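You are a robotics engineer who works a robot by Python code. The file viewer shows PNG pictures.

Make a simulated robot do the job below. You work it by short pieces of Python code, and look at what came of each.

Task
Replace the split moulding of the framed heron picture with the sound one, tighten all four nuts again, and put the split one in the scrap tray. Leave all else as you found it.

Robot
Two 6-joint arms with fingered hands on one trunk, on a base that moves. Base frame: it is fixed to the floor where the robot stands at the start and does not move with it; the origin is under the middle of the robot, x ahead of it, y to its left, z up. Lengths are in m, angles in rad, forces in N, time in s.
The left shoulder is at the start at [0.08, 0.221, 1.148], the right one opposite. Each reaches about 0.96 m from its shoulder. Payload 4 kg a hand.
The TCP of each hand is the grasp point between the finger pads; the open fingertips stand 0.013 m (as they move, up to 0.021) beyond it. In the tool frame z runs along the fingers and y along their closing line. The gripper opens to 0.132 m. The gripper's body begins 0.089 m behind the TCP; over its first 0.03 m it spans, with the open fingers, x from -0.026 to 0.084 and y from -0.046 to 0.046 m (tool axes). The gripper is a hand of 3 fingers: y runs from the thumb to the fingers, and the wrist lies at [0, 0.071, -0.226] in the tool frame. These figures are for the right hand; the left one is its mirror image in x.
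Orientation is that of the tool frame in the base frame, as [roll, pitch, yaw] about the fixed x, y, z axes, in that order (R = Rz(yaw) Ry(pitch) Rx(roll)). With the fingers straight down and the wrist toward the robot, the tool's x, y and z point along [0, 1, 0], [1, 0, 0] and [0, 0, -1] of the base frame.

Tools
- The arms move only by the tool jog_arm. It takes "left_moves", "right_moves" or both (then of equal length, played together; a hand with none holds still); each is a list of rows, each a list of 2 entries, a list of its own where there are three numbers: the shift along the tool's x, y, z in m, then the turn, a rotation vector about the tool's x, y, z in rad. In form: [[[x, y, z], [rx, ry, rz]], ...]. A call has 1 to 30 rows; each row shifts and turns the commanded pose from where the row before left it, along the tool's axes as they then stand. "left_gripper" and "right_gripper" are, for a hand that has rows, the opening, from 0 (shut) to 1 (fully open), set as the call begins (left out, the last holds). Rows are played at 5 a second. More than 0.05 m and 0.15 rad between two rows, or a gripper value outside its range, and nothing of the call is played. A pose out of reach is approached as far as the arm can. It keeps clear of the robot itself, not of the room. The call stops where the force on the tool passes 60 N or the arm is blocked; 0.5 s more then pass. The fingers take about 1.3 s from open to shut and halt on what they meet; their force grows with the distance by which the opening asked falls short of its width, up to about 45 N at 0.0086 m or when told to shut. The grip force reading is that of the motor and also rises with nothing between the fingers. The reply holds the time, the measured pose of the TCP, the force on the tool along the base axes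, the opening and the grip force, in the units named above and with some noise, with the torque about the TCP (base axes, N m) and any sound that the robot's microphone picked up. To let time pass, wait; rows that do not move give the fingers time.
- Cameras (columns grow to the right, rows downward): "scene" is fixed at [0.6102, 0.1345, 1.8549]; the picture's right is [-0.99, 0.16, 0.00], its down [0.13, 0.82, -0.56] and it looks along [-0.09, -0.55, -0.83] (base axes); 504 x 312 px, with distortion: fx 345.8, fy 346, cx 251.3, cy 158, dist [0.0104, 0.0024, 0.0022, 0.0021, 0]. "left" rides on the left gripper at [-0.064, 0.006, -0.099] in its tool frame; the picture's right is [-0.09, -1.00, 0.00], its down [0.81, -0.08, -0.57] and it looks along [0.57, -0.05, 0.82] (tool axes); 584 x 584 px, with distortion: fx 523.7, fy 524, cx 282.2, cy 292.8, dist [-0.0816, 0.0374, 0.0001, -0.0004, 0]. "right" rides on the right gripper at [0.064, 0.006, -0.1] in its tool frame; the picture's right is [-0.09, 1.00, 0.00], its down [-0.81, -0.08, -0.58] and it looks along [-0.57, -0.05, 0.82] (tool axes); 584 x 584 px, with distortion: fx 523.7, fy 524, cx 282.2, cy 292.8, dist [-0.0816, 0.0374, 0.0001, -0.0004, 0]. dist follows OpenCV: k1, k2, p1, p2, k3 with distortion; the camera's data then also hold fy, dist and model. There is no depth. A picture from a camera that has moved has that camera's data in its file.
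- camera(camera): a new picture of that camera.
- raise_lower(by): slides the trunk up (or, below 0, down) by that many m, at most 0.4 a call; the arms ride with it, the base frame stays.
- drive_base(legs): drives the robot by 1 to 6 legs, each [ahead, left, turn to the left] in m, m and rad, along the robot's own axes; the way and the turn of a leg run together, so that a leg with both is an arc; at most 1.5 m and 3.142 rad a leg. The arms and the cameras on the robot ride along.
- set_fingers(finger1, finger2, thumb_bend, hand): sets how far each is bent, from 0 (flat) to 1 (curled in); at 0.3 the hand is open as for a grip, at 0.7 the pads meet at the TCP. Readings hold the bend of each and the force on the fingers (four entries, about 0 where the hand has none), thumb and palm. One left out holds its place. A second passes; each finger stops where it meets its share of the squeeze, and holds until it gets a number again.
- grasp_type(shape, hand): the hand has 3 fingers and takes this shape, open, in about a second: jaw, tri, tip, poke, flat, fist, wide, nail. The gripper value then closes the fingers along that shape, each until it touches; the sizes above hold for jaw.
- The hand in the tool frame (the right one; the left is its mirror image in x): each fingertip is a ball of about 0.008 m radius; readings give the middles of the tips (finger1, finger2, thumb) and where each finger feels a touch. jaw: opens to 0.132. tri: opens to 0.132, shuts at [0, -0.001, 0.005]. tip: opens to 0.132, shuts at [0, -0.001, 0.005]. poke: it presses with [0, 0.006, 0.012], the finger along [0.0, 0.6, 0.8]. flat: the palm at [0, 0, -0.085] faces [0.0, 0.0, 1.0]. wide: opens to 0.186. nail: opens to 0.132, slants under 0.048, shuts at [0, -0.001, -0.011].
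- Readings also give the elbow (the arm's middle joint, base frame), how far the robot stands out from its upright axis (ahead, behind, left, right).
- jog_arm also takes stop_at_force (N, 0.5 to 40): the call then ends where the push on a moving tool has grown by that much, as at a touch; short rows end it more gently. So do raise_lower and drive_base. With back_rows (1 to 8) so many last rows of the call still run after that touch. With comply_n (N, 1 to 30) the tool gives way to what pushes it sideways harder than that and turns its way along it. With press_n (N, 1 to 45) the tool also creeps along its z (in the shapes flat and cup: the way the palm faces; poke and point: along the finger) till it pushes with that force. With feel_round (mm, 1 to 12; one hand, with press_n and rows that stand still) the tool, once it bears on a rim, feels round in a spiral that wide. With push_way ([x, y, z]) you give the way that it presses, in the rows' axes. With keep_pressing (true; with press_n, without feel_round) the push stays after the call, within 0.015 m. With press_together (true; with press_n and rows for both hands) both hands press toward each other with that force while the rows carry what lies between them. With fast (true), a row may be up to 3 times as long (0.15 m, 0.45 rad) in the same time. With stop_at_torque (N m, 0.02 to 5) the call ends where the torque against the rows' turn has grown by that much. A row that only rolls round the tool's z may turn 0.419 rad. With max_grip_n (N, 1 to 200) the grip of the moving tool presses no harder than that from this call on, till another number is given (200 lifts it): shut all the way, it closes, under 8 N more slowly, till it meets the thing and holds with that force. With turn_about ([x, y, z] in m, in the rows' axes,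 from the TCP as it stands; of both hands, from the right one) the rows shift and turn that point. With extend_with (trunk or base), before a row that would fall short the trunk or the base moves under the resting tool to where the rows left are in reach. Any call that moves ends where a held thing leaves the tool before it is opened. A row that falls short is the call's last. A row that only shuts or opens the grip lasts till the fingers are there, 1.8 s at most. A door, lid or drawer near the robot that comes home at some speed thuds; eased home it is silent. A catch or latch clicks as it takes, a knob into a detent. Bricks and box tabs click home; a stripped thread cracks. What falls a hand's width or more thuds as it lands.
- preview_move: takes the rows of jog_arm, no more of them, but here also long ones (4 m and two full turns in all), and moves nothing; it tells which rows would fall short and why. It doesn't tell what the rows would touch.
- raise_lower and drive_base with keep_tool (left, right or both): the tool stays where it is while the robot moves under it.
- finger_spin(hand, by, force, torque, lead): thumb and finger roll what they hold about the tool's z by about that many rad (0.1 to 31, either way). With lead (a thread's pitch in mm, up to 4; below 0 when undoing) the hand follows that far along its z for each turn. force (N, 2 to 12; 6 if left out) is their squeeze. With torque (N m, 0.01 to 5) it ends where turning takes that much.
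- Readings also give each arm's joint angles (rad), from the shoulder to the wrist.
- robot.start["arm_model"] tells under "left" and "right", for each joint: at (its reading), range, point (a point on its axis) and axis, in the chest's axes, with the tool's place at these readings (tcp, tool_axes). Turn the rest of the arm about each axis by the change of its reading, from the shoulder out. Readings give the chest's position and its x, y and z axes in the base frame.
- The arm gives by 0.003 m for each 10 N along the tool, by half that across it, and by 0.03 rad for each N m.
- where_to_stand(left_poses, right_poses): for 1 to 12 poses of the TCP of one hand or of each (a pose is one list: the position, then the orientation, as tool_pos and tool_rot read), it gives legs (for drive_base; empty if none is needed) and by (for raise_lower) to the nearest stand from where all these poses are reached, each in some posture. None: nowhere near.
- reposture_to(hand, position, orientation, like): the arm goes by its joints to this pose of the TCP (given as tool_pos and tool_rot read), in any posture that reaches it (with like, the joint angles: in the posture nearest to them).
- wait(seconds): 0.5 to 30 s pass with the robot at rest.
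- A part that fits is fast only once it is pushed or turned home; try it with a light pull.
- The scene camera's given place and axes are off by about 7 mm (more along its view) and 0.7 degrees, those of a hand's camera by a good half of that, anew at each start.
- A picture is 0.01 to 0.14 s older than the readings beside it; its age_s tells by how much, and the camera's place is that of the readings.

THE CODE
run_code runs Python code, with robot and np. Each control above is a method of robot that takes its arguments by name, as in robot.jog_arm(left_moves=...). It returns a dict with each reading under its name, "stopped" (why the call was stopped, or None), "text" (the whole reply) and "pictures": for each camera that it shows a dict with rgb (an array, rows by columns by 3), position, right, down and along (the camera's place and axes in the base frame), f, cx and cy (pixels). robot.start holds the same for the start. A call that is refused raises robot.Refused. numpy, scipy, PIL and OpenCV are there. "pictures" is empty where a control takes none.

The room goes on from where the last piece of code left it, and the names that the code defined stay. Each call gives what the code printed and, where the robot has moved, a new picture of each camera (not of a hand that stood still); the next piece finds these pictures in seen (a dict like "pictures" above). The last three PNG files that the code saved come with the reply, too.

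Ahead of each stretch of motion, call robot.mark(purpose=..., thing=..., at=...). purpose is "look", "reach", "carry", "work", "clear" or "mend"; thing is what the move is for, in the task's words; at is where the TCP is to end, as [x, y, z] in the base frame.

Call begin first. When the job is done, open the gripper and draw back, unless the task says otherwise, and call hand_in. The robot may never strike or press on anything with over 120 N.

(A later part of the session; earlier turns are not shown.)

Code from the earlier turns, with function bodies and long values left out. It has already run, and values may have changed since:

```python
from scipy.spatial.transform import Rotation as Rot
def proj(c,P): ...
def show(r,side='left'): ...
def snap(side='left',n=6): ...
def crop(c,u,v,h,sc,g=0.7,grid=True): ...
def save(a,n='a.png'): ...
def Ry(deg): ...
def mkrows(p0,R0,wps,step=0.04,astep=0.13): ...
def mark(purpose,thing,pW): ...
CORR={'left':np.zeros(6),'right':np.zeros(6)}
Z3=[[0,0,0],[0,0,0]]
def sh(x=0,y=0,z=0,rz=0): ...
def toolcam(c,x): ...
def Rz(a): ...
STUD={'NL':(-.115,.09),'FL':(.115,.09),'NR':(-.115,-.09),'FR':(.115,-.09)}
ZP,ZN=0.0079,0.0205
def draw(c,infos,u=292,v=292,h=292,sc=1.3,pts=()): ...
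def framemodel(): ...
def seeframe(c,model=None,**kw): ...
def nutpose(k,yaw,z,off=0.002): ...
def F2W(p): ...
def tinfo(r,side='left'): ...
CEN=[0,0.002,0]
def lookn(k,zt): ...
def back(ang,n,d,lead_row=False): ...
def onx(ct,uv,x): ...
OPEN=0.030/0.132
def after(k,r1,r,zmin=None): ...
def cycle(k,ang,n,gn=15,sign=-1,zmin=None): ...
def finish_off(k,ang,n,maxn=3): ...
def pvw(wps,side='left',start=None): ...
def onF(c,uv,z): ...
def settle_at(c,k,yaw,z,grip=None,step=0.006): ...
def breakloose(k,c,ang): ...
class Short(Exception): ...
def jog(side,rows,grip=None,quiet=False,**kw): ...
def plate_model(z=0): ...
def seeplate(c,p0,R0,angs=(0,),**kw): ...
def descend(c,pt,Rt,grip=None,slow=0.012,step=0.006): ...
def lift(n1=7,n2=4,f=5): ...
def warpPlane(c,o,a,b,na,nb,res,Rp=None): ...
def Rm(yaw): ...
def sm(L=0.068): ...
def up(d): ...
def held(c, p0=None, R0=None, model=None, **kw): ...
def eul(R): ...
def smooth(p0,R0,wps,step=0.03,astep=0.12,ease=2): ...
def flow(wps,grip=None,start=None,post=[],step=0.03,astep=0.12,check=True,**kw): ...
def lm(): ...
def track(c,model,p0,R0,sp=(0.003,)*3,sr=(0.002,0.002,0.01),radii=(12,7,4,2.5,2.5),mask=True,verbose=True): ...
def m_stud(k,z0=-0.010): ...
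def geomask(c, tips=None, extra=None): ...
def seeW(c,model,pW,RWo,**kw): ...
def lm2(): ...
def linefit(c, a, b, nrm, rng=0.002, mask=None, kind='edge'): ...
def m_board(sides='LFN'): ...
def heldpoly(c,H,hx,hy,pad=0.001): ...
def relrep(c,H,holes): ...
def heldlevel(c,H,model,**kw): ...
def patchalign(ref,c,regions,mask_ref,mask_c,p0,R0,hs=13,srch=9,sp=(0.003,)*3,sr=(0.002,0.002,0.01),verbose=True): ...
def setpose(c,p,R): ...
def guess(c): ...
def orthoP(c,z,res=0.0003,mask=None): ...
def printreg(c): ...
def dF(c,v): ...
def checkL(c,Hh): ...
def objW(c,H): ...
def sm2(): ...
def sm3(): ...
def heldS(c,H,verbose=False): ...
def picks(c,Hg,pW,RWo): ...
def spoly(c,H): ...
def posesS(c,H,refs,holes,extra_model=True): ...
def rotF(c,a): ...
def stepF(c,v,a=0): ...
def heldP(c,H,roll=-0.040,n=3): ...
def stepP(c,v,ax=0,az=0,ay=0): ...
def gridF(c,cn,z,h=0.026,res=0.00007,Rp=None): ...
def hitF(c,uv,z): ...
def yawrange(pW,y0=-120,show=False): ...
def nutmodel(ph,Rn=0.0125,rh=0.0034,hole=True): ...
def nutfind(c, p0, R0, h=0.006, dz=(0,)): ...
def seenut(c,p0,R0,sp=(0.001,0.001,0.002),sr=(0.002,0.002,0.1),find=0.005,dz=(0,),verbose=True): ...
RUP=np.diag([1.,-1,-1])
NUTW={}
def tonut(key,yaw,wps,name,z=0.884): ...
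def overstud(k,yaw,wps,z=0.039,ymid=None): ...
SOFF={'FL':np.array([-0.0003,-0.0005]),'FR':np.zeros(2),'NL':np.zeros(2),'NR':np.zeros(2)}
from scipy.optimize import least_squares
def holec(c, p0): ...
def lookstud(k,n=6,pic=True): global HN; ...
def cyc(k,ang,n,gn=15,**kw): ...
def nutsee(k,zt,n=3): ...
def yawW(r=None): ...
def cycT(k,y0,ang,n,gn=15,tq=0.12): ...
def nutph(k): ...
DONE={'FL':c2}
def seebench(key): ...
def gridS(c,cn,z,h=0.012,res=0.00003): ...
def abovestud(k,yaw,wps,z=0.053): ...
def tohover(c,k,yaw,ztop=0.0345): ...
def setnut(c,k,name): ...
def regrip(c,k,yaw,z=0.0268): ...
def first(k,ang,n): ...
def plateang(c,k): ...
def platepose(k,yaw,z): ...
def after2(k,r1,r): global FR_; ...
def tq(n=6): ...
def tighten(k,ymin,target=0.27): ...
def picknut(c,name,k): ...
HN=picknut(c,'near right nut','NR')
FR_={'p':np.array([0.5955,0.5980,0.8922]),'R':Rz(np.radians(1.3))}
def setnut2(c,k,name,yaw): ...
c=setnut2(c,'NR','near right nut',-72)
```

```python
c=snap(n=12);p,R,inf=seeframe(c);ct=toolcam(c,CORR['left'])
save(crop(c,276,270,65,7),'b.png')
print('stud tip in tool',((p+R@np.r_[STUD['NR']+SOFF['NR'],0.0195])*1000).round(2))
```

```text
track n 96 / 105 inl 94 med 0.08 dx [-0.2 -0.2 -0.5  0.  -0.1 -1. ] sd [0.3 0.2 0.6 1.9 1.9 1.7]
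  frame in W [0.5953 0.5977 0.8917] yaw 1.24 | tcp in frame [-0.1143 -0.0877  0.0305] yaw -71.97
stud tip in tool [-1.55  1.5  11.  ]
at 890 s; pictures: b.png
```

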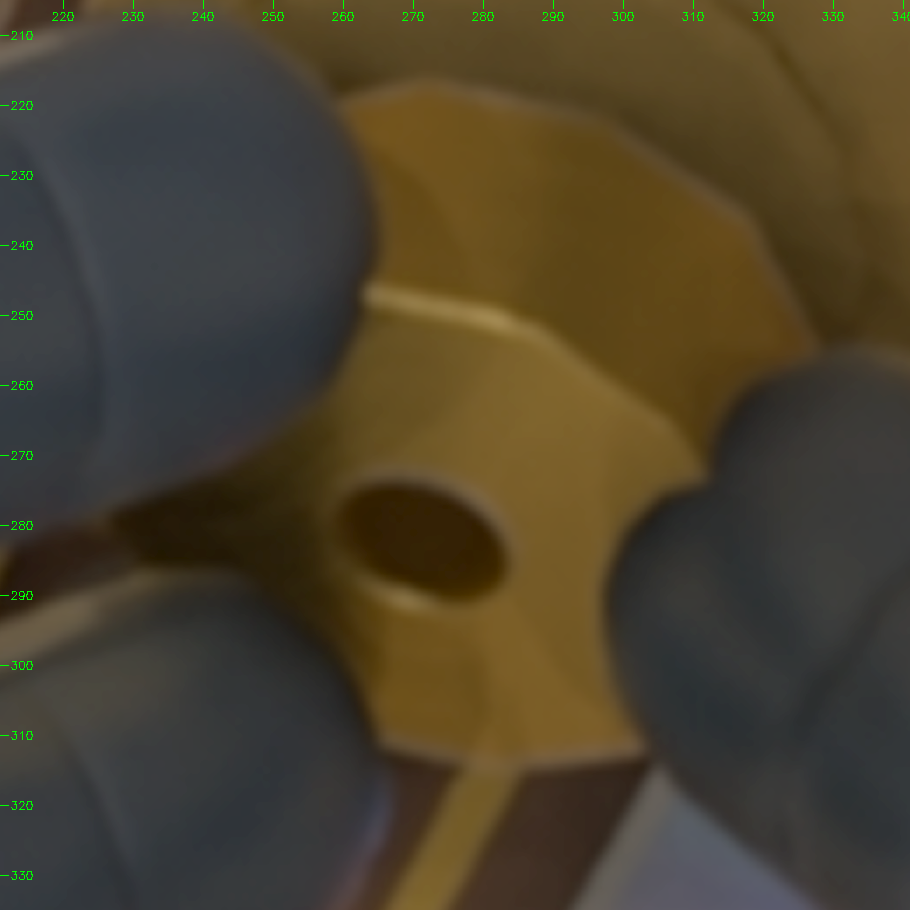

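```python
topv=np.array([[287,251.6],[306.8,265.3]]);botv=np.array([[272.5,216],[298,222],[317.8,235.5]]);low=np.array([[283.5,314.8]]);hc=np.array([271.7,282.2])
def resid(x,j):
    pp=x[:3];Rr=Rot.from_rotvec([x[3],x[4],0]).as_matrix();V=lambda i,z:pp+Rr@np.array([0.0125*np.cos(x[5]+i*np.pi/6),0.0125*np.sin(x[5]+i*np.pi/6),z])
    Q=np.array([V(0,0),V(1,0),V(-1,x[6]),V(0,x[6]),V(1,x[6]),V(j,0),pp])
    return np.r_[(proj(ct,Q)-np.vstack([topv,botv,low,hc])).ravel(),(x[6]-0.0105)/0.0005]
for j in (4,5,6):
    s=least_squares(resid,[0,0.003,0.004,0.28,-0.26,np.pi+0.2,0.0105],args=(j,));x=s.x;ax=Rot.from_rotvec([x[3],x[4],0]).as_matrix()[:,2]
    tip=p+R@np.r_[STUD['NR']+SOFF['NR'],0.0195];t=(tip-x[:3])@ax
    print(j,'cost %.2f'%s.cost,'top',(x[:3]*1000).round(2),'axis',ax.round(3),'h %.1f'%(x[6]*1000),'| tip depth below top %.1f'%(t*1000),'off axis',((tip-x[:3]-t*ax)*1000).round(2))
```

```text
4 cost 58.72 top [1.66 5.12 7.65] axis [-0.16  -0.186  0.969] h 11.8 | tip depth below top 4.4 off axis [-2.5  -2.79 -0.95]
5 cost 2.58 top [1.21 3.38 6.57] axis [-0.255 -0.251  0.934] h 10.9 | tip depth below top 5.3 off axis [-1.4  -0.54 -0.53]
6 cost 77.95 top [-0.21  1.56  3.69] axis [-0.312 -0.333  0.89 ] h 10.3 | tip depth below top 6.9 off axis [0.83 2.26 1.14]
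at 890 s; pictures: none, as the robot has not moved
```

```python
r=jog('left',[Z3,Z3],grip=OPEN);tinfo(r)
def freenut(k):
    c=snap(n=6);p,R,inf=seeframe(c)
    pn,Rn,infn=seenut(c,p+R@np.r_[STUD[k]+SOFF[k],0.0245],R,sr=(0.1,0.1,0.1),find=0.002,dz=(-0.001,0,0.001,0.002))
    print('top rel stud',((R.T@(pn-p)-np.r_[STUD[k]+SOFF[k],0])*1000).round(2),'axis',(R.T@Rn[:,2]).round(3))
    save(draw(c,[infn],276,275,110,3.5));return c
c=freenut('NR')
```

```text
left t 891.2 W [0.4848 0.5059 0.924 ] yaw -70.8 F [-0.  -0.1 -0.1] w 0.0301 g 0.1 stop None
    tips [[-0.0123, 0.0234, 0.0047], [0.0114, 0.0237, 0.0053], [0.0007, -0.0246, 0.0039]] F [0.1, 0.0, 0.1, 0.1, 0.0, 0.1] touch None T [-0.04 -0.02  0.  ]
  track n 113 / 114 inl 112 med 0.12 dx [-0.5 -0.2 -0.2  0.5 -0.2 -1.1] sd [0.3 0.1 0.4 1.8 2.  1.4]
  frame in W [0.595  0.5978 0.892 ] yaw 1.24 | tcp in frame [-0.114  -0.0879  0.0303] yaw -71.97
   nut top in tool [-2.76  1.16  4.89] axis [-0.006 -0.004  1.   ] score 25.4/50
top rel stud [-0.98 -0.23 25.38] axis [ 0.001 -0.001  1.   ]
at 891 s; pictures: scene, left, a.png
```

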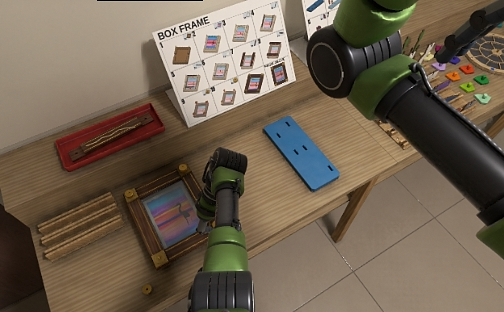

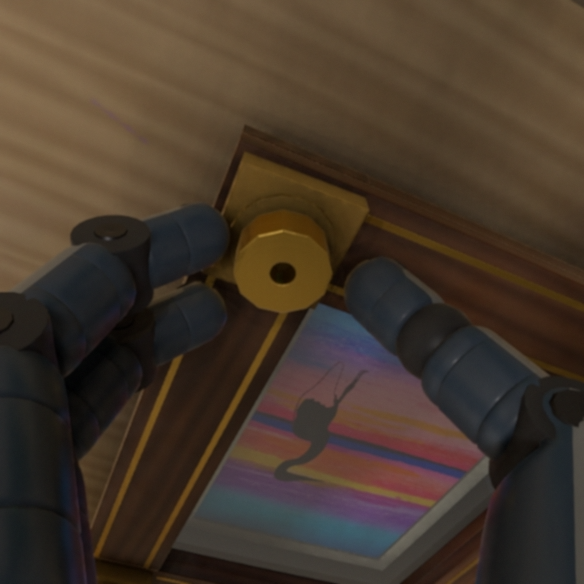

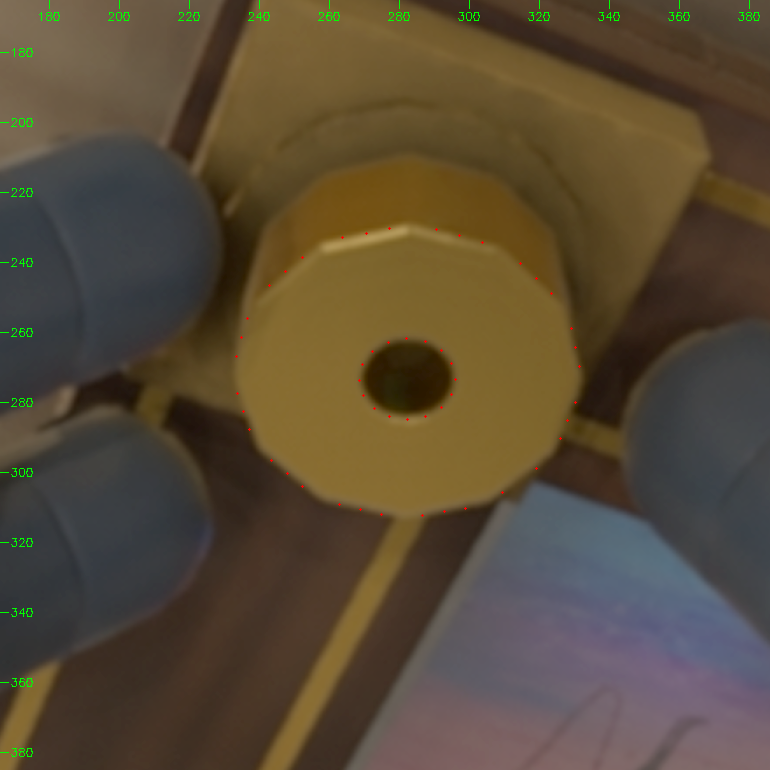

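```python
def regrip(c,k,yaw,z=0.0268):
    pt,Rt=nutpose(k,yaw,z);pt[:2]+=SOFF[k]
    return jog('left',mkrows(c['tpF'],c['tRF'],[(pt,Rt)],0.002,0.12)+[Z3],quiet=True)
SOFF['NR']=np.array([-0.0005,0.0003])
r=regrip(c,'NR',-58)
ST=dict(zt=0.0245,d=np.zeros(3),n=-1);after2('NR',r,r)
print(robot.preview_move(left_moves=[sh(rz=0.242)]*10)['text'].split('\n')[0])
def first(k,ang,n):
    d=ST['d']/0.45*0.7;d[2]=0
    r1=jog('left',[sh(*d)]+[sh(z=0.0007/n,rz=ang/n)]*n,grip=0.0,max_grip_n=12,turn_about=CEN,quiet=True)
    r=back(-ang,n,np.zeros(3),lead_row=True);after2(k,r1,r)
first('NR',2.42,7)
for i in range(2): r1,r=cyc('NR',2.42,7)
a,inf=plateang(ST['c'],'NR');save(crop(ST['c'],276,275,110,3.5))
```

```text
0 t 892.6 w 0.0302 F [-0.  1. -0.] Tz -0.04 | rise 3.92 lat -0.1 ph 1 err [-0.8  0.6  0.6] fr [0.596 0.596]  []
every row is in reach
1 t 898.3 w 0.0165 F [ 1. -1. -0.] Tz 0.05 | rise 3.54 lat -0.0 ph -11 err [-0.1 -0.6 -0.1] fr [0.594 0.599]  []
2 t 904.4 w 0.0154 F [-3.  0. -0.] Tz 0.01 | rise 3.18 lat -0.1 ph 1 err [-0.5 -0.3 -0.2] fr [0.594 0.599]  []
3 t 910.6 w 0.0164 F [-3. -3. -1.] Tz 0.04 | rise 2.98 lat -0.1 ph -11 err [-0.8 -0.6  0.4] fr [0.595 0.598]  []
   plate NR turn 2.3 at [-0.2  0.6  8. ] 18
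at 911 s; pictures: scene, left, a.png
```

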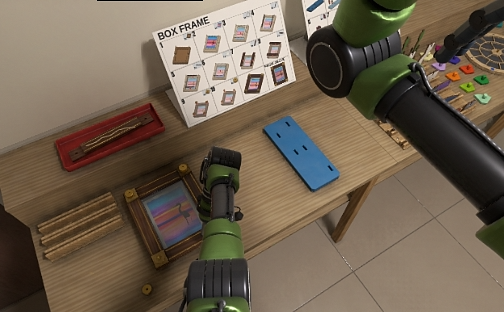

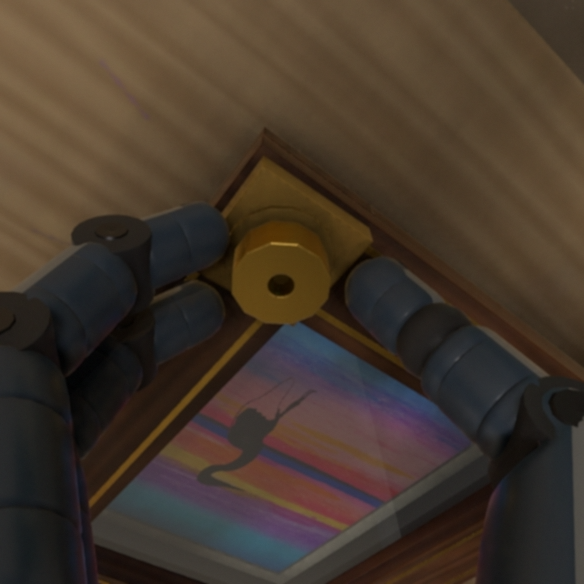

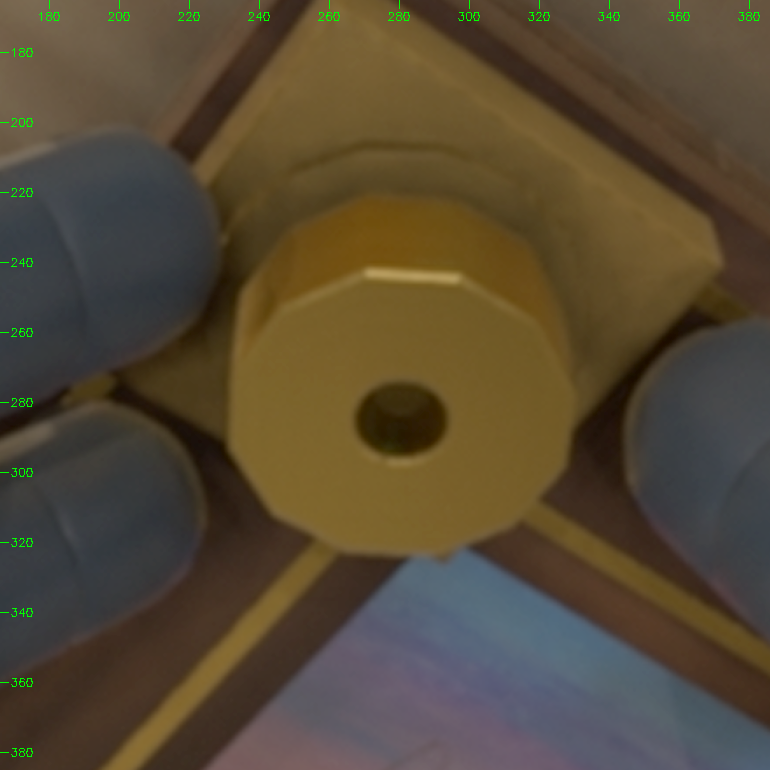

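```python
for i in range(6):
    r1,r=cyc('NR',2.42,7)
    if ST['zt']-ZN<0.0008: break
a,inf=plateang(ST['c'],'NR')
for i in range(5):
    if cycT('NR',-58,2.42,8): break
print(FR_['p'],eul(FR_['R']))
c=snap(n=3);save(crop(c,276,275,110,3.5))
```

```text
4 t 916.3 w 0.0145 F [ 0. -2.  1.] Tz 0.07 | rise 2.54 lat 0.0 ph 7 err [ 0.2 -0.7  0.1] fr [0.593 0.599]  []
5 t 922.1 w 0.016 F [-0.  2.  0.] Tz 0.04 | rise 1.98 lat -0.1 ph -7 err [ 0.5 -0.8 -1.2] fr [0.594 0.598]  []
6 t 928.2 w 0.0158 F [-3. -0. -0.] Tz 0.03 | rise 1.64 lat -0.0 ph 5 err [-0.2  0.2  0.6] fr [0.595 0.599]  []
7 t 934.1 w 0.0149 F [-0. -1.  0.] Tz 0.04 | rise 1.20 lat -0.2 ph -7 err [-1.4 -2.   0.2] fr [0.593 0.598]  []
8 t 940.8 w 0.0122 F [-8. -8.  7.] Tz 0.06 | rise 0.80 lat -0.2 ph 9 err [-0.3 -1.8  0.4] fr [0.594 0.598]  []
   plate NR turn 0.5 at [0.2 0.5 8. ] 19
9 t 947.3 w 0.0137 F [-9. -2.  6.] Tz 0.04 | rise 0.50 lat -0.1 ph 13 err [ 0.7 -1.  -0.1] fr [0.594 0.599]  []
10 t 953.9 w 0.0146 F [ 1. -1.  0.] Tz 0.02 | rise 0.20 lat -0.1 ph -9 err [-0.9  0.3  0.2] fr [0.593 0.598]  []
left t 957.5 W [0.4833 0.506  0.9226] yaw 165.2 F [-3.3 -3.1  1.4] w 0.0133 g 14.9 stop stopped in row 9 (left hand): the torque grew by the amount asked; the comm
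torque stop at yaw -194.7 Tz 0.1 F [-3.3 -3.1  1.4] w 0.0133
stopped in row 9 (left hand): the torque grew by the amount asked; the commanded pose is now the measured one
[0.5935 0.5982 0.8919] [0.   0.   0.85]
at 958 s; pictures: scene, left, a.png
```

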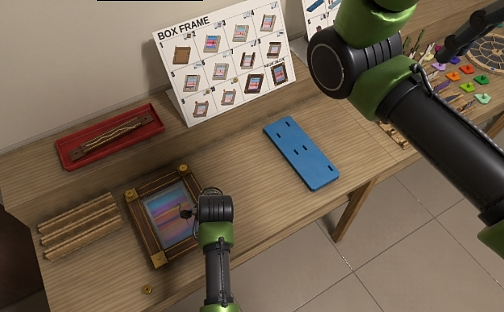

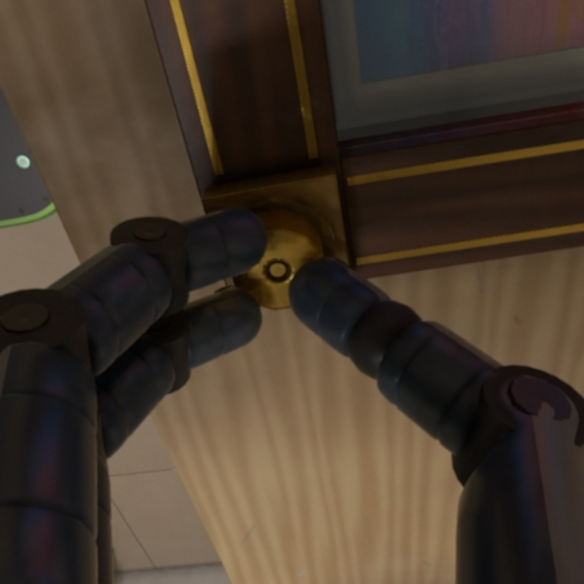

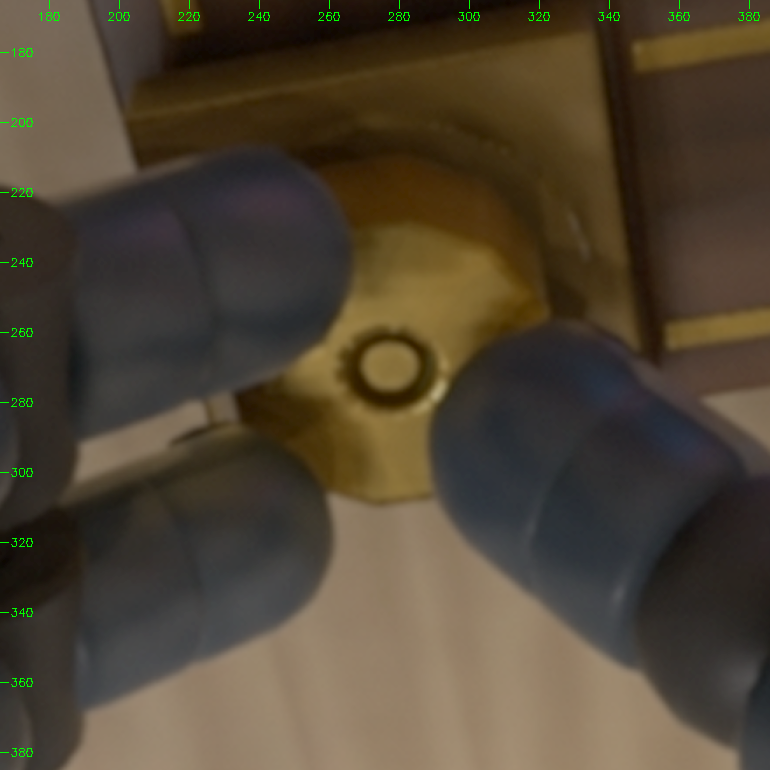

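```python
def regrip_tight(k,ang=1.1):
    c,zt,ax,lat,ph=nutsee(k,ST['zt']);S=c['fp']+c['fR']@np.r_[STUD[k]+SOFF[k],ZN]
    e=np.array([S[0],S[1]-0.002,c['tpF'][2]-0.0259]);print('   offset',(e*1000).round(1))
    r=back(-ang,3,Rz(ang)@e*0.9,lead_row=True);after2(k,r,r)
    if np.abs(ST['d']).max()>0.0004: jog('left',[sh(*(ST['d']/0.45*0.8))],quiet=True)
regrip_tight('NR')
r=tighten('NR',-194)
```

```text
offset [ 0.1 -0.   4.6]
11 t 960.4 w 0.0303 F [1. 0. 0.] Tz -0.03 | rise -0.16 lat -0.1 ph 11 err [-0.1 -0.1 -0.3] fr [0.595 0.599]  []
   rise -0.20 lat -0.1 phase 11 tcp [-0.1141 -0.0883  0.0255] frame [0.5954 0.5992 0.8929] yaw 1.24
left t 962.8 W [0.4843 0.507  0.9202] yaw -149.4 F [-1.  -0.4  4.8] w 0.0157 g 44.7 stop None
    tips [[-0.0125, 0.0156, 0.0042], [0.0118, 0.0131, 0.0041], [-0.0003, -0.0087, 0.0]] F [19.5, 28.9, 0.0, 0.0, 34.9, 0.0] touch [[-0.0076, 0.0121, 0.0088], [0.008, 0.0112, 0.0093], [-0.0034, -0.0087, 0.0096]] T [ 0.02 -0.05  0.19]
   rise -0.48 lat -0.2 phase 7 tcp [-0.1134 -0.0885  0.0275] frame [0.5961 0.5977 0.8912] yaw 0.69
left t 964.3 W [0.4828 0.5069 0.9204] yaw -172.3 F [-2.1 -1.1  1.5] w 0.0157 g 45.0 stop None
    tips [[-0.0125, 0.0156, 0.0042], [0.0118, 0.0131, 0.0041], [-0.0003, -0.0087, 0.0]] F [19.1, 29.7, 0.1, 0.0, 34.9, 0.0] touch [[-0.008, 0.0117, 0.0094], [0.007, 0.0102, 0.0109], [-0.0023, -0.0092, 0.0108]] T [-0.02 -0.05  0.19]
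   rise -0.68 lat 0.0 phase 9 tcp [-0.1132 -0.0895  0.0274] frame [0.5968 0.5969 0.892 ] yaw 0.49
left t 965.8 W [0.4829 0.5046 0.9193] yaw 166.3 F [-1.7  0.8  6.3] w 0.0157 g 45.3 stop None
    tips [[-0.0125, 0.0156, 0.0042], [0.0118, 0.0131, 0.0041], [-0.0003, -0.0087, 0.0]] F [19.3, 30.6, 0.0, 0.0, 35.7, 0.0] touch [[-0.0086, 0.0125, 0.009], [0.0079, 0.0103, 0.0101], [0.0, -0.0093, 0.01]] T [-0.04  0.01  0.31]
   rise -0.58 lat 0.3 phase -11 tcp [-0.1134 -0.0903  0.0278] frame [0.5963 0.5983 0.8912] yaw 0.66
at 966 s; pictures: scene, a.png
```

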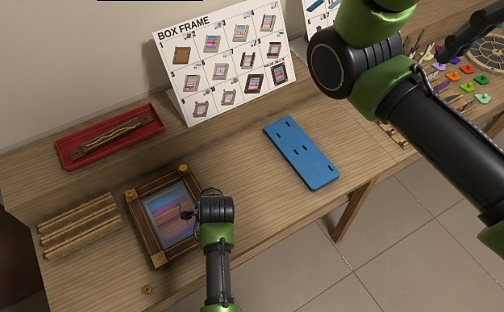

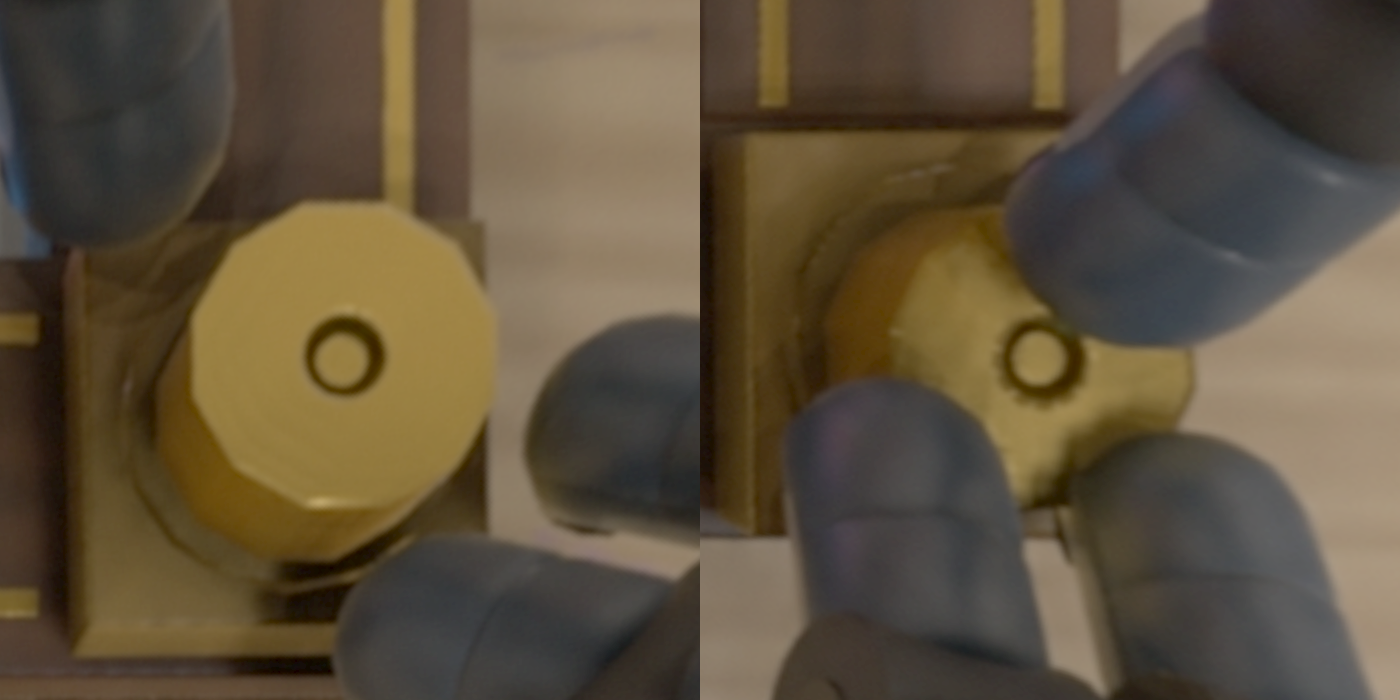

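```python
print([l for l in r['text'].split('\n') if not l.startswith(('left_','right_'))])
mark('clear','near right nut',F2W(np.r_[STUD['NR'],0.07]))
r=jog('left',[Z3,sh(z=-0.004)],grip=0.033/0.132,quiet=True)
r=robot.raise_lower(by=0.043);show(r);print(r['chest position'],r['stopped'])
DONE['NR']=snap(n=3);seeframe(DONE['NR']);save(crop(DONE['NR'],276,200,110,3.5),'b.png')
for z in (0.90,0.864): print(z,yawrange(np.r_[NUTW['nNL'][:2],z],y0=-130))
for z in (0.053,0.045,0.039,0.028,0.0255): print(z,yawrange(F2W(np.r_[STUD['NL'],z]),y0=-130))
```

```text
['clock: 965.8', "left joints allow a turn about the tool's z of: [0.0, -5.934]", 'trunk travel left (down, up): [-0.768, 0.072]', 'robot x, y, heading: [0.4278, 0.2651, -1.203]', 'stands out: [0.641, 0.29, 0.315, 0.296]', 'chest position: [0.4323, 0.2615, 1.5161]', 'chest axes: [[0.3554, -0.9347, -0.0018], [0.9347, 0.3554, 0.0005], [0.0002, -0.0019, 1.0]]', 'stops so far: 2']
left t 969.4 W [0.4835 0.5059 0.9654] yaw 165.58 z [ 0.0045  0.0071 -1.    ] F [ 1.1  0.3 -0.6] w 0.0332 g 0.1 stop None
[0.4322, 0.2601, 1.5594] None
  track n 61 / 61 inl 61 med 0.08 dx [ 1.7 -2.4 -0.5 -0.  -0.1 -4.8] sd [0.2 0.4 0.9 2.  2.  3.3]
  frame in W [0.5963 0.5963 0.8918] yaw 0.73 | tcp in frame [-0.1125 -0.0892  0.0722] yaw 164.89
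0.9 [-170, -21]
0.864 [-170, 25]
0.053 [-176, -44]
0.045 [-176, -38]
0.039 [-176, -33]
0.028 [-182, 25]
0.0255 [-182, 25]
at 969 s; pictures: scene, right, left, b.png
```

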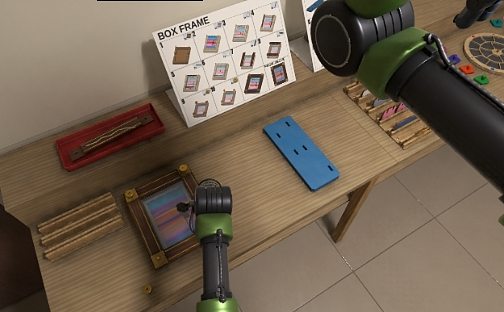

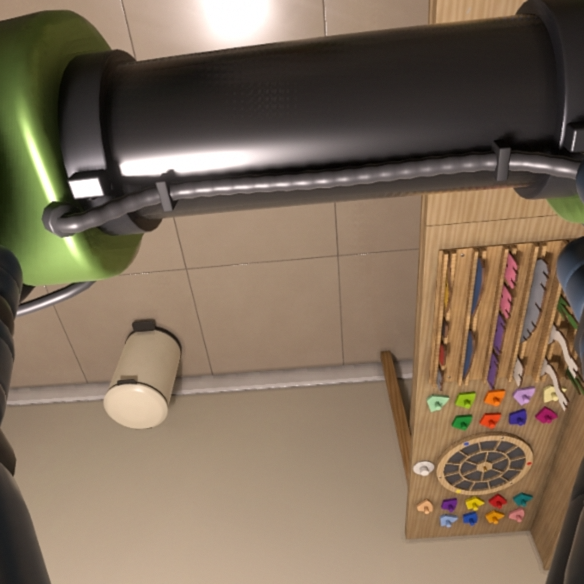

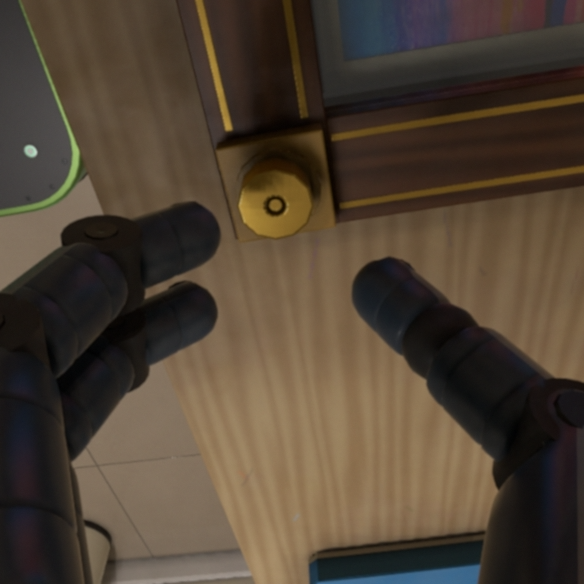

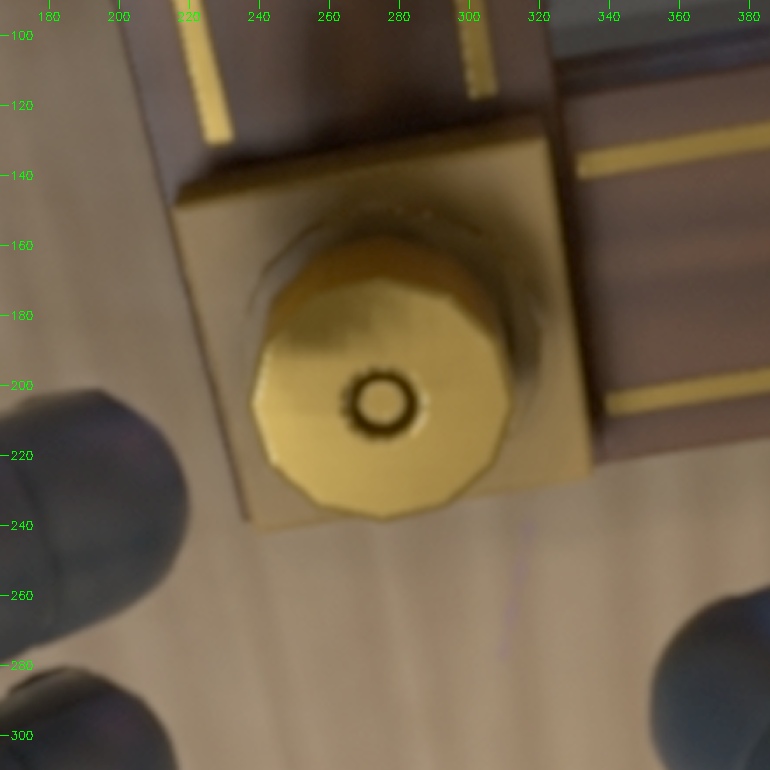

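```python
FR_={'p':np.array([0.5958,0.5970,0.8920]),'R':Rz(np.radians(0.75))}
c=tonut('nNL',-138,[([0.468,0.60,0.958],Ry(-166)),([0.44,0.715,0.94],Ry(-142))],'near left nut',z=0.876)
```

```text
left t 972.9 W [0.4327 0.7489 0.8768] yaw -138.0 F [-0.2 -0.3 -0.4] w 0.0331 g 0.0 stop None
   nut top in tool [ 1.02  1.57 17.1 ] axis [0.003 0.001 1.   ] score 23.8/52
   nut in W [0.4329 0.7489 0.8603]
at 973 s; pictures: scene, left, a.png
```

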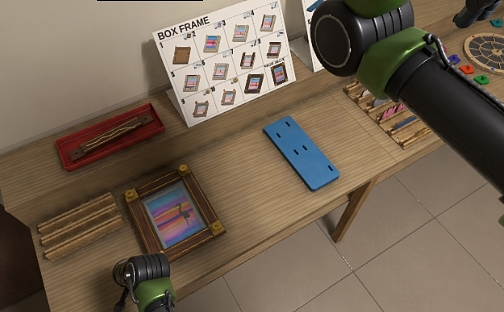

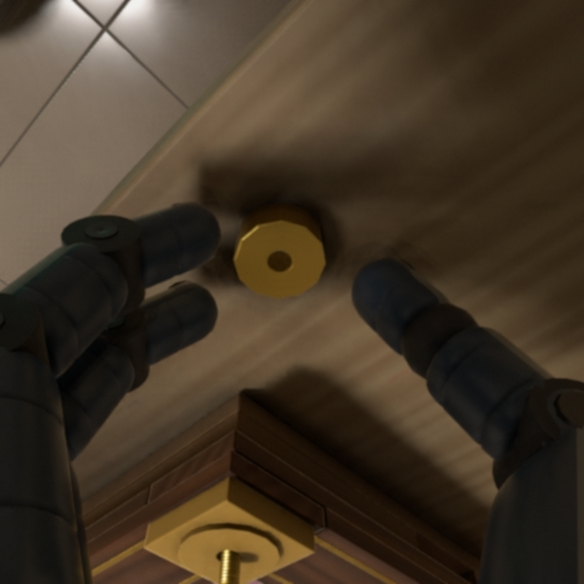

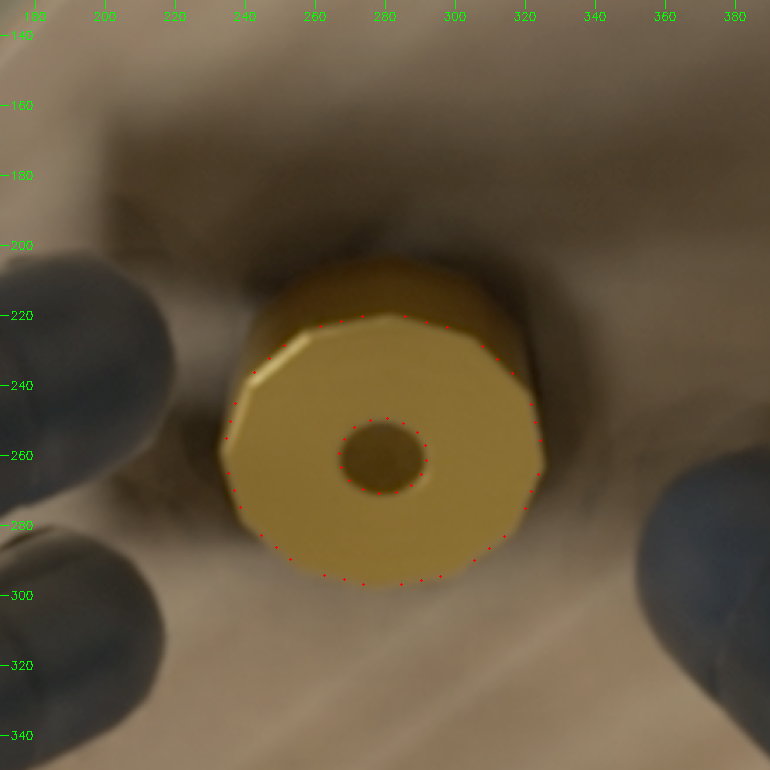

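```python
e=c['np']-np.array([0.0004,0.0018,0.0036]);dn=-c['nup'];d=e-dn*0.003
r=jog('left',[sh(*(d*f)) for f in (0.45,0.35,0.2)]+[sh(*(dn*0.001))]*7,stop_at_force=2.5);tinfo(r)
c1=snap(n=3);p,R,inf=seenut(c1,[0,0.0018,0.0027],RUP,sp=(0.001,0.001,0.0005),find=0.004)
dx=np.array([p[0],p[1]-0.0018,0]);dx=np.where(np.abs(dx)>0.0007,dx*0.7,0)
r=jog('left',[sh(*(dx+[0,0,0.0005]))],grip=0.0,max_grip_n=8);tinfo(r)
mark('carry','near left nut',F2W(np.r_[STUD['NL'],0.028]))
r=jog('left',[sh(z=-0.003),sh(z=-0.006),sh(z=-0.008),Z3]);tinfo(r)
c=snap(n=4);p,R,inf=seenut(c,[0,0.0018,0.0025],RUP,sr=(0.1,0.1,0.1),find=0.003);save(draw(c,[inf],276,288,110,3.5),'b.png');HN=(p,R)
c=abovestud('NL',-52,[([0.433,0.748,0.925],Ry(-122)),([0.452,0.722,0.948],Ry(-88))],z=0.052)
```

```text
left t 975.0 W [0.4325 0.7494 0.8657] yaw -138.0 F [0.6 0.4 0.8] w 0.0332 g 0.0 stop stopped in row 8 (left hand): the force on the tool changed by as much as w
    tips [[-0.0112, 0.0249, 0.0054], [0.0115, 0.0244, 0.0051], [-0.0005, -0.026, 0.0039]] F [0.0, 0.0, 0.1, 0.0, 0.5, 0.0] touch [None, None, [0.0016, -0.028, 0.0148]] T [0.07 0.02 0.05]
   nut top in tool [0.08 1.6  2.87] axis [-0.  0.  1.] score 17.1/52
left t 976.3 W [0.4322 0.7497 0.8656] yaw -138.0 F [0.4 0.  0. ] w 0.0172 g 5.8 stop None
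    tips [[-0.0122, 0.0152, 0.004], [0.012, 0.018, 0.005], [-0.0003, -0.0171, 0.0041]] F [1.1, 0.8, 0.0, 0.0, 3.2, 0.1] touch [[-0.0082, 0.009, 0.0052], [0.0077, 0.0121, 0.0043], [0.0013, -0.0139, 0.0082]] T [ 0.04 -0.03  0.02]
left t 977.4 W [0.432  0.7498 0.8797] yaw -138.0 F [-0.  -0.3 -0.6] w 0.0182 g 7.7 stop None
    tips [[-0.0122, 0.0152, 0.004], [0.0125, 0.0169, 0.0049], [0.0008, -0.0169, 0.0032]] F [2.8, 2.7, 0.0, 0.0, 5.2, 0.1] touch [[-0.0081, 0.0102, 0.0053], [0.0067, 0.0123, 0.0052], [0.0013, -0.0098, 0.0042]] T [0. 0. 0.]
   nut top in tool [0.6  1.86 2.61] axis [-0.034 -0.025  0.999] score 22.8/41
left t 980.8 W [0.4766 0.6848 0.9455] yaw -51.3 F [-0.4 -0.   0.4] w 0.0179 g 8.0 stop None
  track n 32 / 37 inl 32 med 0.07 dx [-2.2  0.7 -0.3  0.  -0.  -1.6] sd [0.4 1.  1.  2.  2.  4.3]
  frame in W [0.5936 0.5976 0.8917] yaw 0.66 | tcp in frame [-0.1181  0.09    0.0532] yaw -52.08
   nut in tool [0.74 1.82 2.61] r 3.14 | top rel. true stud [-1.42 -0.96 50.54]
at 981 s; pictures: scene, left, b.png, a.png
```

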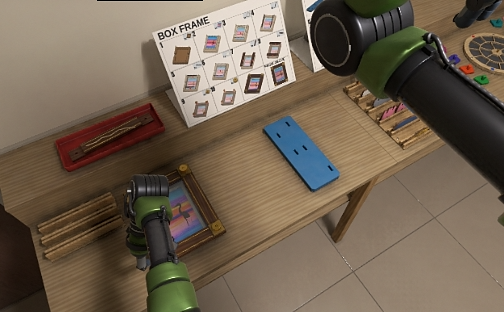

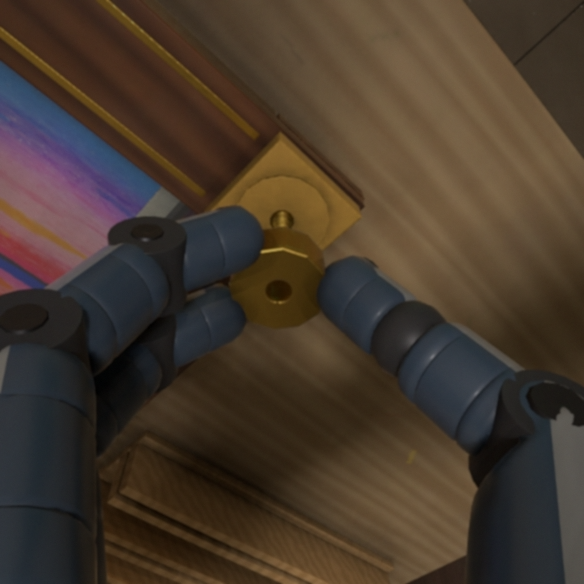

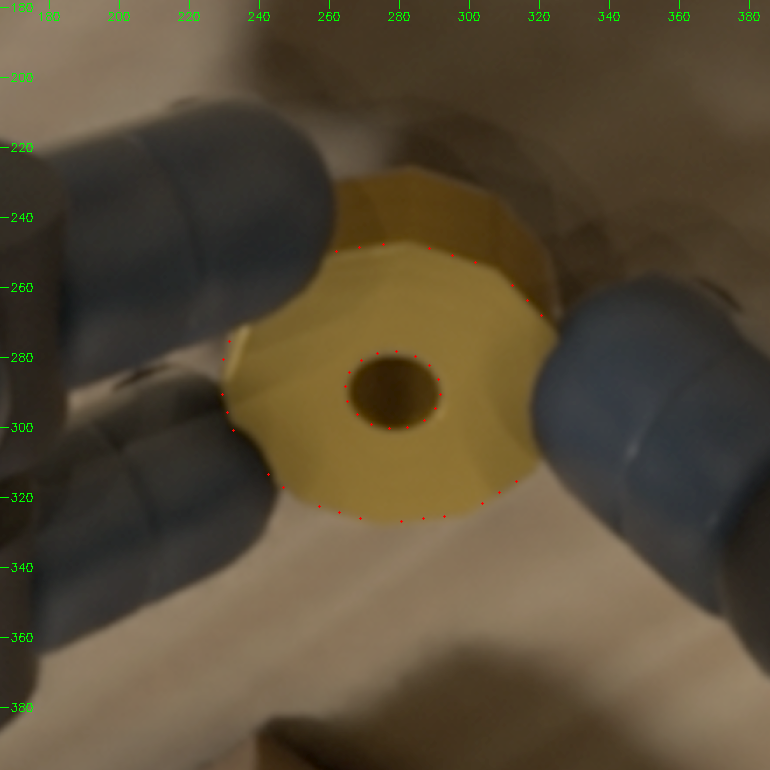

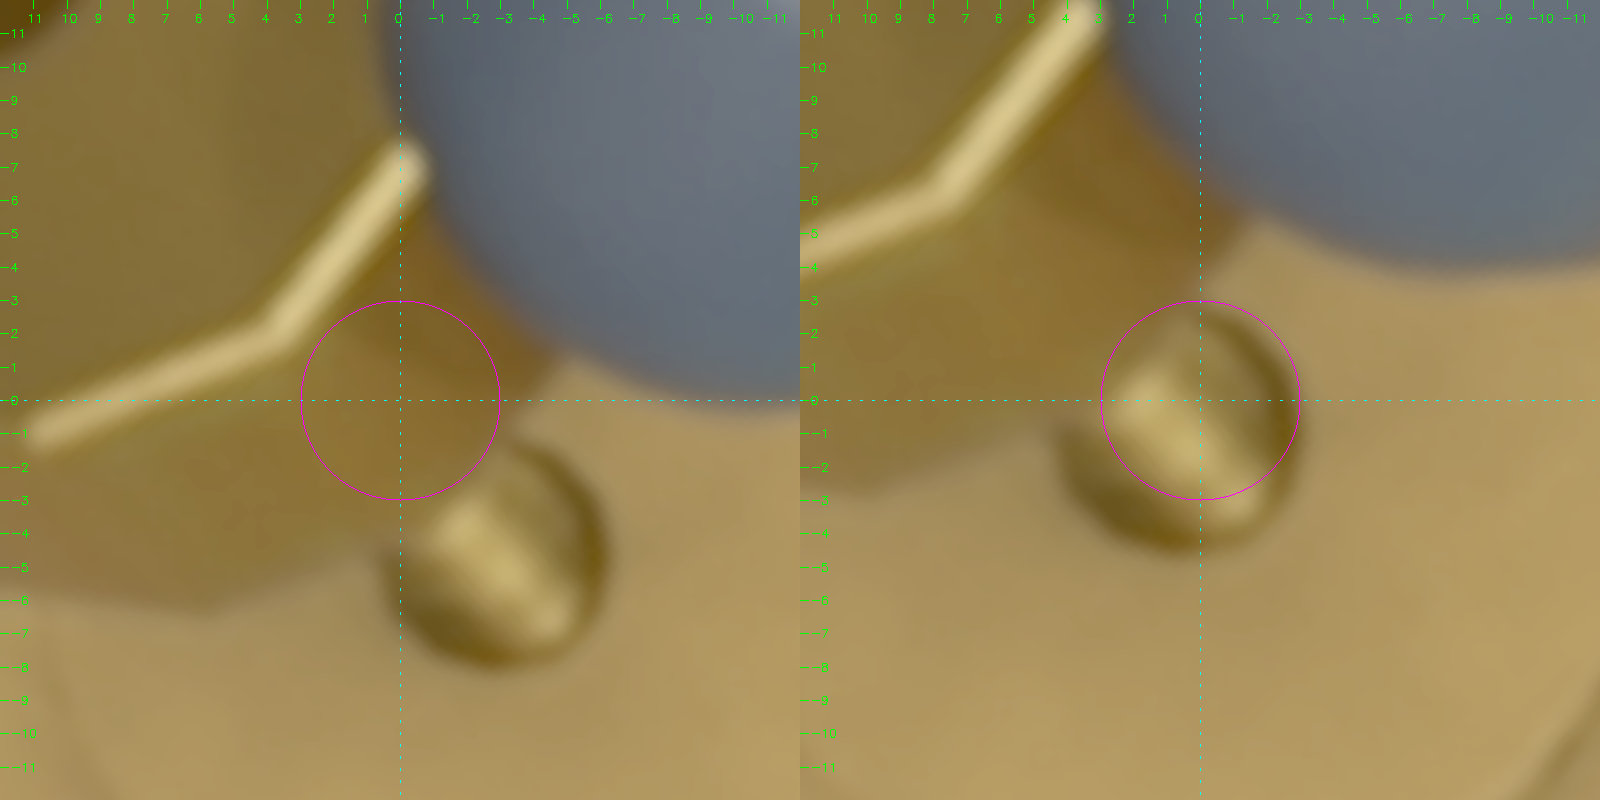

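```python
c=snap(n=10);p,R,inf=seeframe(c)
sc,pp,Rp,infp=seeplate(c,p+R@np.r_[np.array(STUD['NL'])+[-0.001,0.00065],ZP],R,angs=(-3,0,3),sp=(0.0007,0.0007,0.0002),sr=(0.002,0.002,0.05),radii=(5,4,2.5,2.5))
q=R.T@(pp-p);Rq=R.T@Rp;print('plate',sc,((q-np.r_[STUD['NL'],0])*1000).round(2),eul(Rq))
EXTRA=[(q+Rq@m[0],Rq@m[1],m[2],m[3]) for m in plate_model()]
_fm=framemodel
def framemodel(): return _fm()+EXTRA
p,R,inf=seeframe(c);save(np.hstack([draw(c,[inf],276,200,130,3),gridS(c,STUD['NL'],0.0099)[:780,:780]]))
```

```text
track n 32 / 37 inl 32 med 0.08 dx [-2.2  0.5 -0.1  0.  -0.  -1.8] sd [0.4 1.  1.  2.  2.  4.3]
  frame in W [0.5935 0.5974 0.8919] yaw 0.65 | tcp in frame [-0.1181  0.0902  0.053 ] yaw -52.07
plate 23 [-0.96  0.67  7.89] [-0.   -0.   -0.73]
  track n 58 / 69 inl 56 med 0.13 dx [-2.2  0.6 -0.3 -0.  -0.1 -1.6] sd [0.4 0.5 0.8 2.  2.  2.6]
  frame in W [0.5936 0.5975 0.8917] yaw 0.66 | tcp in frame [-0.1181  0.0901  0.0532] yaw -52.08
at 981 s; pictures: a.png
```

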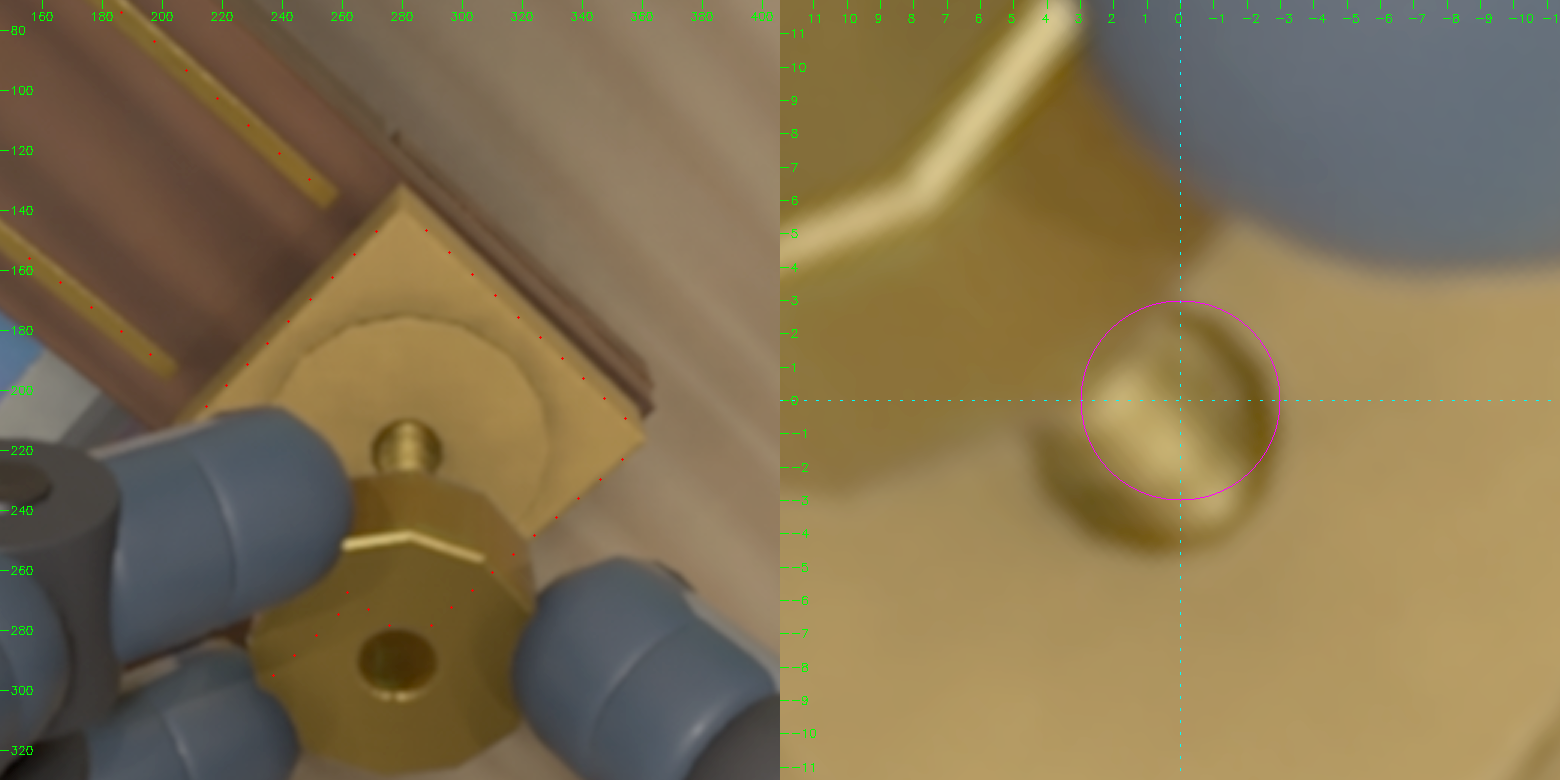

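```python
SOFF['NL']=np.array([-0.0009,0.00055])
FR_={'p':np.array([0.5940,0.5974,0.8918]),'R':Rz(np.radians(0.68))}
c=setnut2(c,'NL','near left nut',-48)
```

```text
track n 49 / 58 inl 46 med 0.15 dx [-0.4  0.6  1.3  0.1  0.1 -0.3] sd [0.3 0.6 0.7 2.  2.  3.3]
  frame in W [0.5936 0.598  0.8931] yaw 0.66 | tcp in frame [-0.1147  0.0919  0.0363] yaw -47.91
   nut in tool [0.66 1.88 2.61] r 3.03 | top rel. true stud [ 2.91  0.36 33.69]
   bottom hole error [ 2.47  0.3  -0.  ]
  track n 50 / 58 inl 47 med 0.14 dx [-0.9 -1.3 -0.   0.1 -0.   0.1] sd [0.4 0.5 0.8 2.  2.  3.2]
  frame in W [0.5931 0.5961 0.8918] yaw 0.69 | tcp in frame [-0.1182  0.092   0.0353] yaw -48.03
   nut in tool [0.67 1.83 2.61] r 3.05 | top rel. true stud [-0.53  0.52 32.73]
   bottom hole error [-0.97  0.47 -0.  ]
  track n 53 / 61 inl 46 med 0.17 dx [-1.5 -0.4  0.9  0.2  0.  -1.1] sd [0.4 0.5 0.8 2.  2.  3.3]
  frame in W [0.5925 0.597  0.8927] yaw 0.61 | tcp in frame [-0.1165  0.0936  0.0354] yaw -48.02
   nut in tool [0.65 1.86 2.61] r 3.02 | top rel. true stud [ 1.18  2.14 32.83]
left t 985.5 W [0.4775 0.6854 0.9265] yaw -47.3 F [-1.7  0.6  0.8] w 0.0156 g 7.7 stop stopped in row 5 (left hand): the force on the tool changed by as much as w
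    tips [[-0.0122, 0.0119, 0.0039], [0.0121, 0.0155, 0.0045], [-0.0009, -0.0154, 0.0032]] F [3.2, 2.3, 0.1, 0.0, 5.9, 0.1] touch [[-0.0085, 0.0094, 0.0039], [0.0083, 0.0103, 0.0041], [0.0002, -0.0097, 0.0028]] T [-0.02  0.01 -0.01]
  track n 46 / 56 inl 45 med 0.12 dx [-1.2 -0.5  0.1  0.1 -0.  -1. ] sd [0.4 0.6 0.8 2.  2.  3.2]
  frame in W [0.5928 0.5968 0.8919] yaw 0.62 | tcp in frame [-0.117   0.0902  0.0327] yaw -47.93
   nut in tool [0.67 1.84 2.61] r 3.10 | top rel. true stud [ 0.68 -1.28 30.06]
at 985 s; pictures: scene, left, a.png
```

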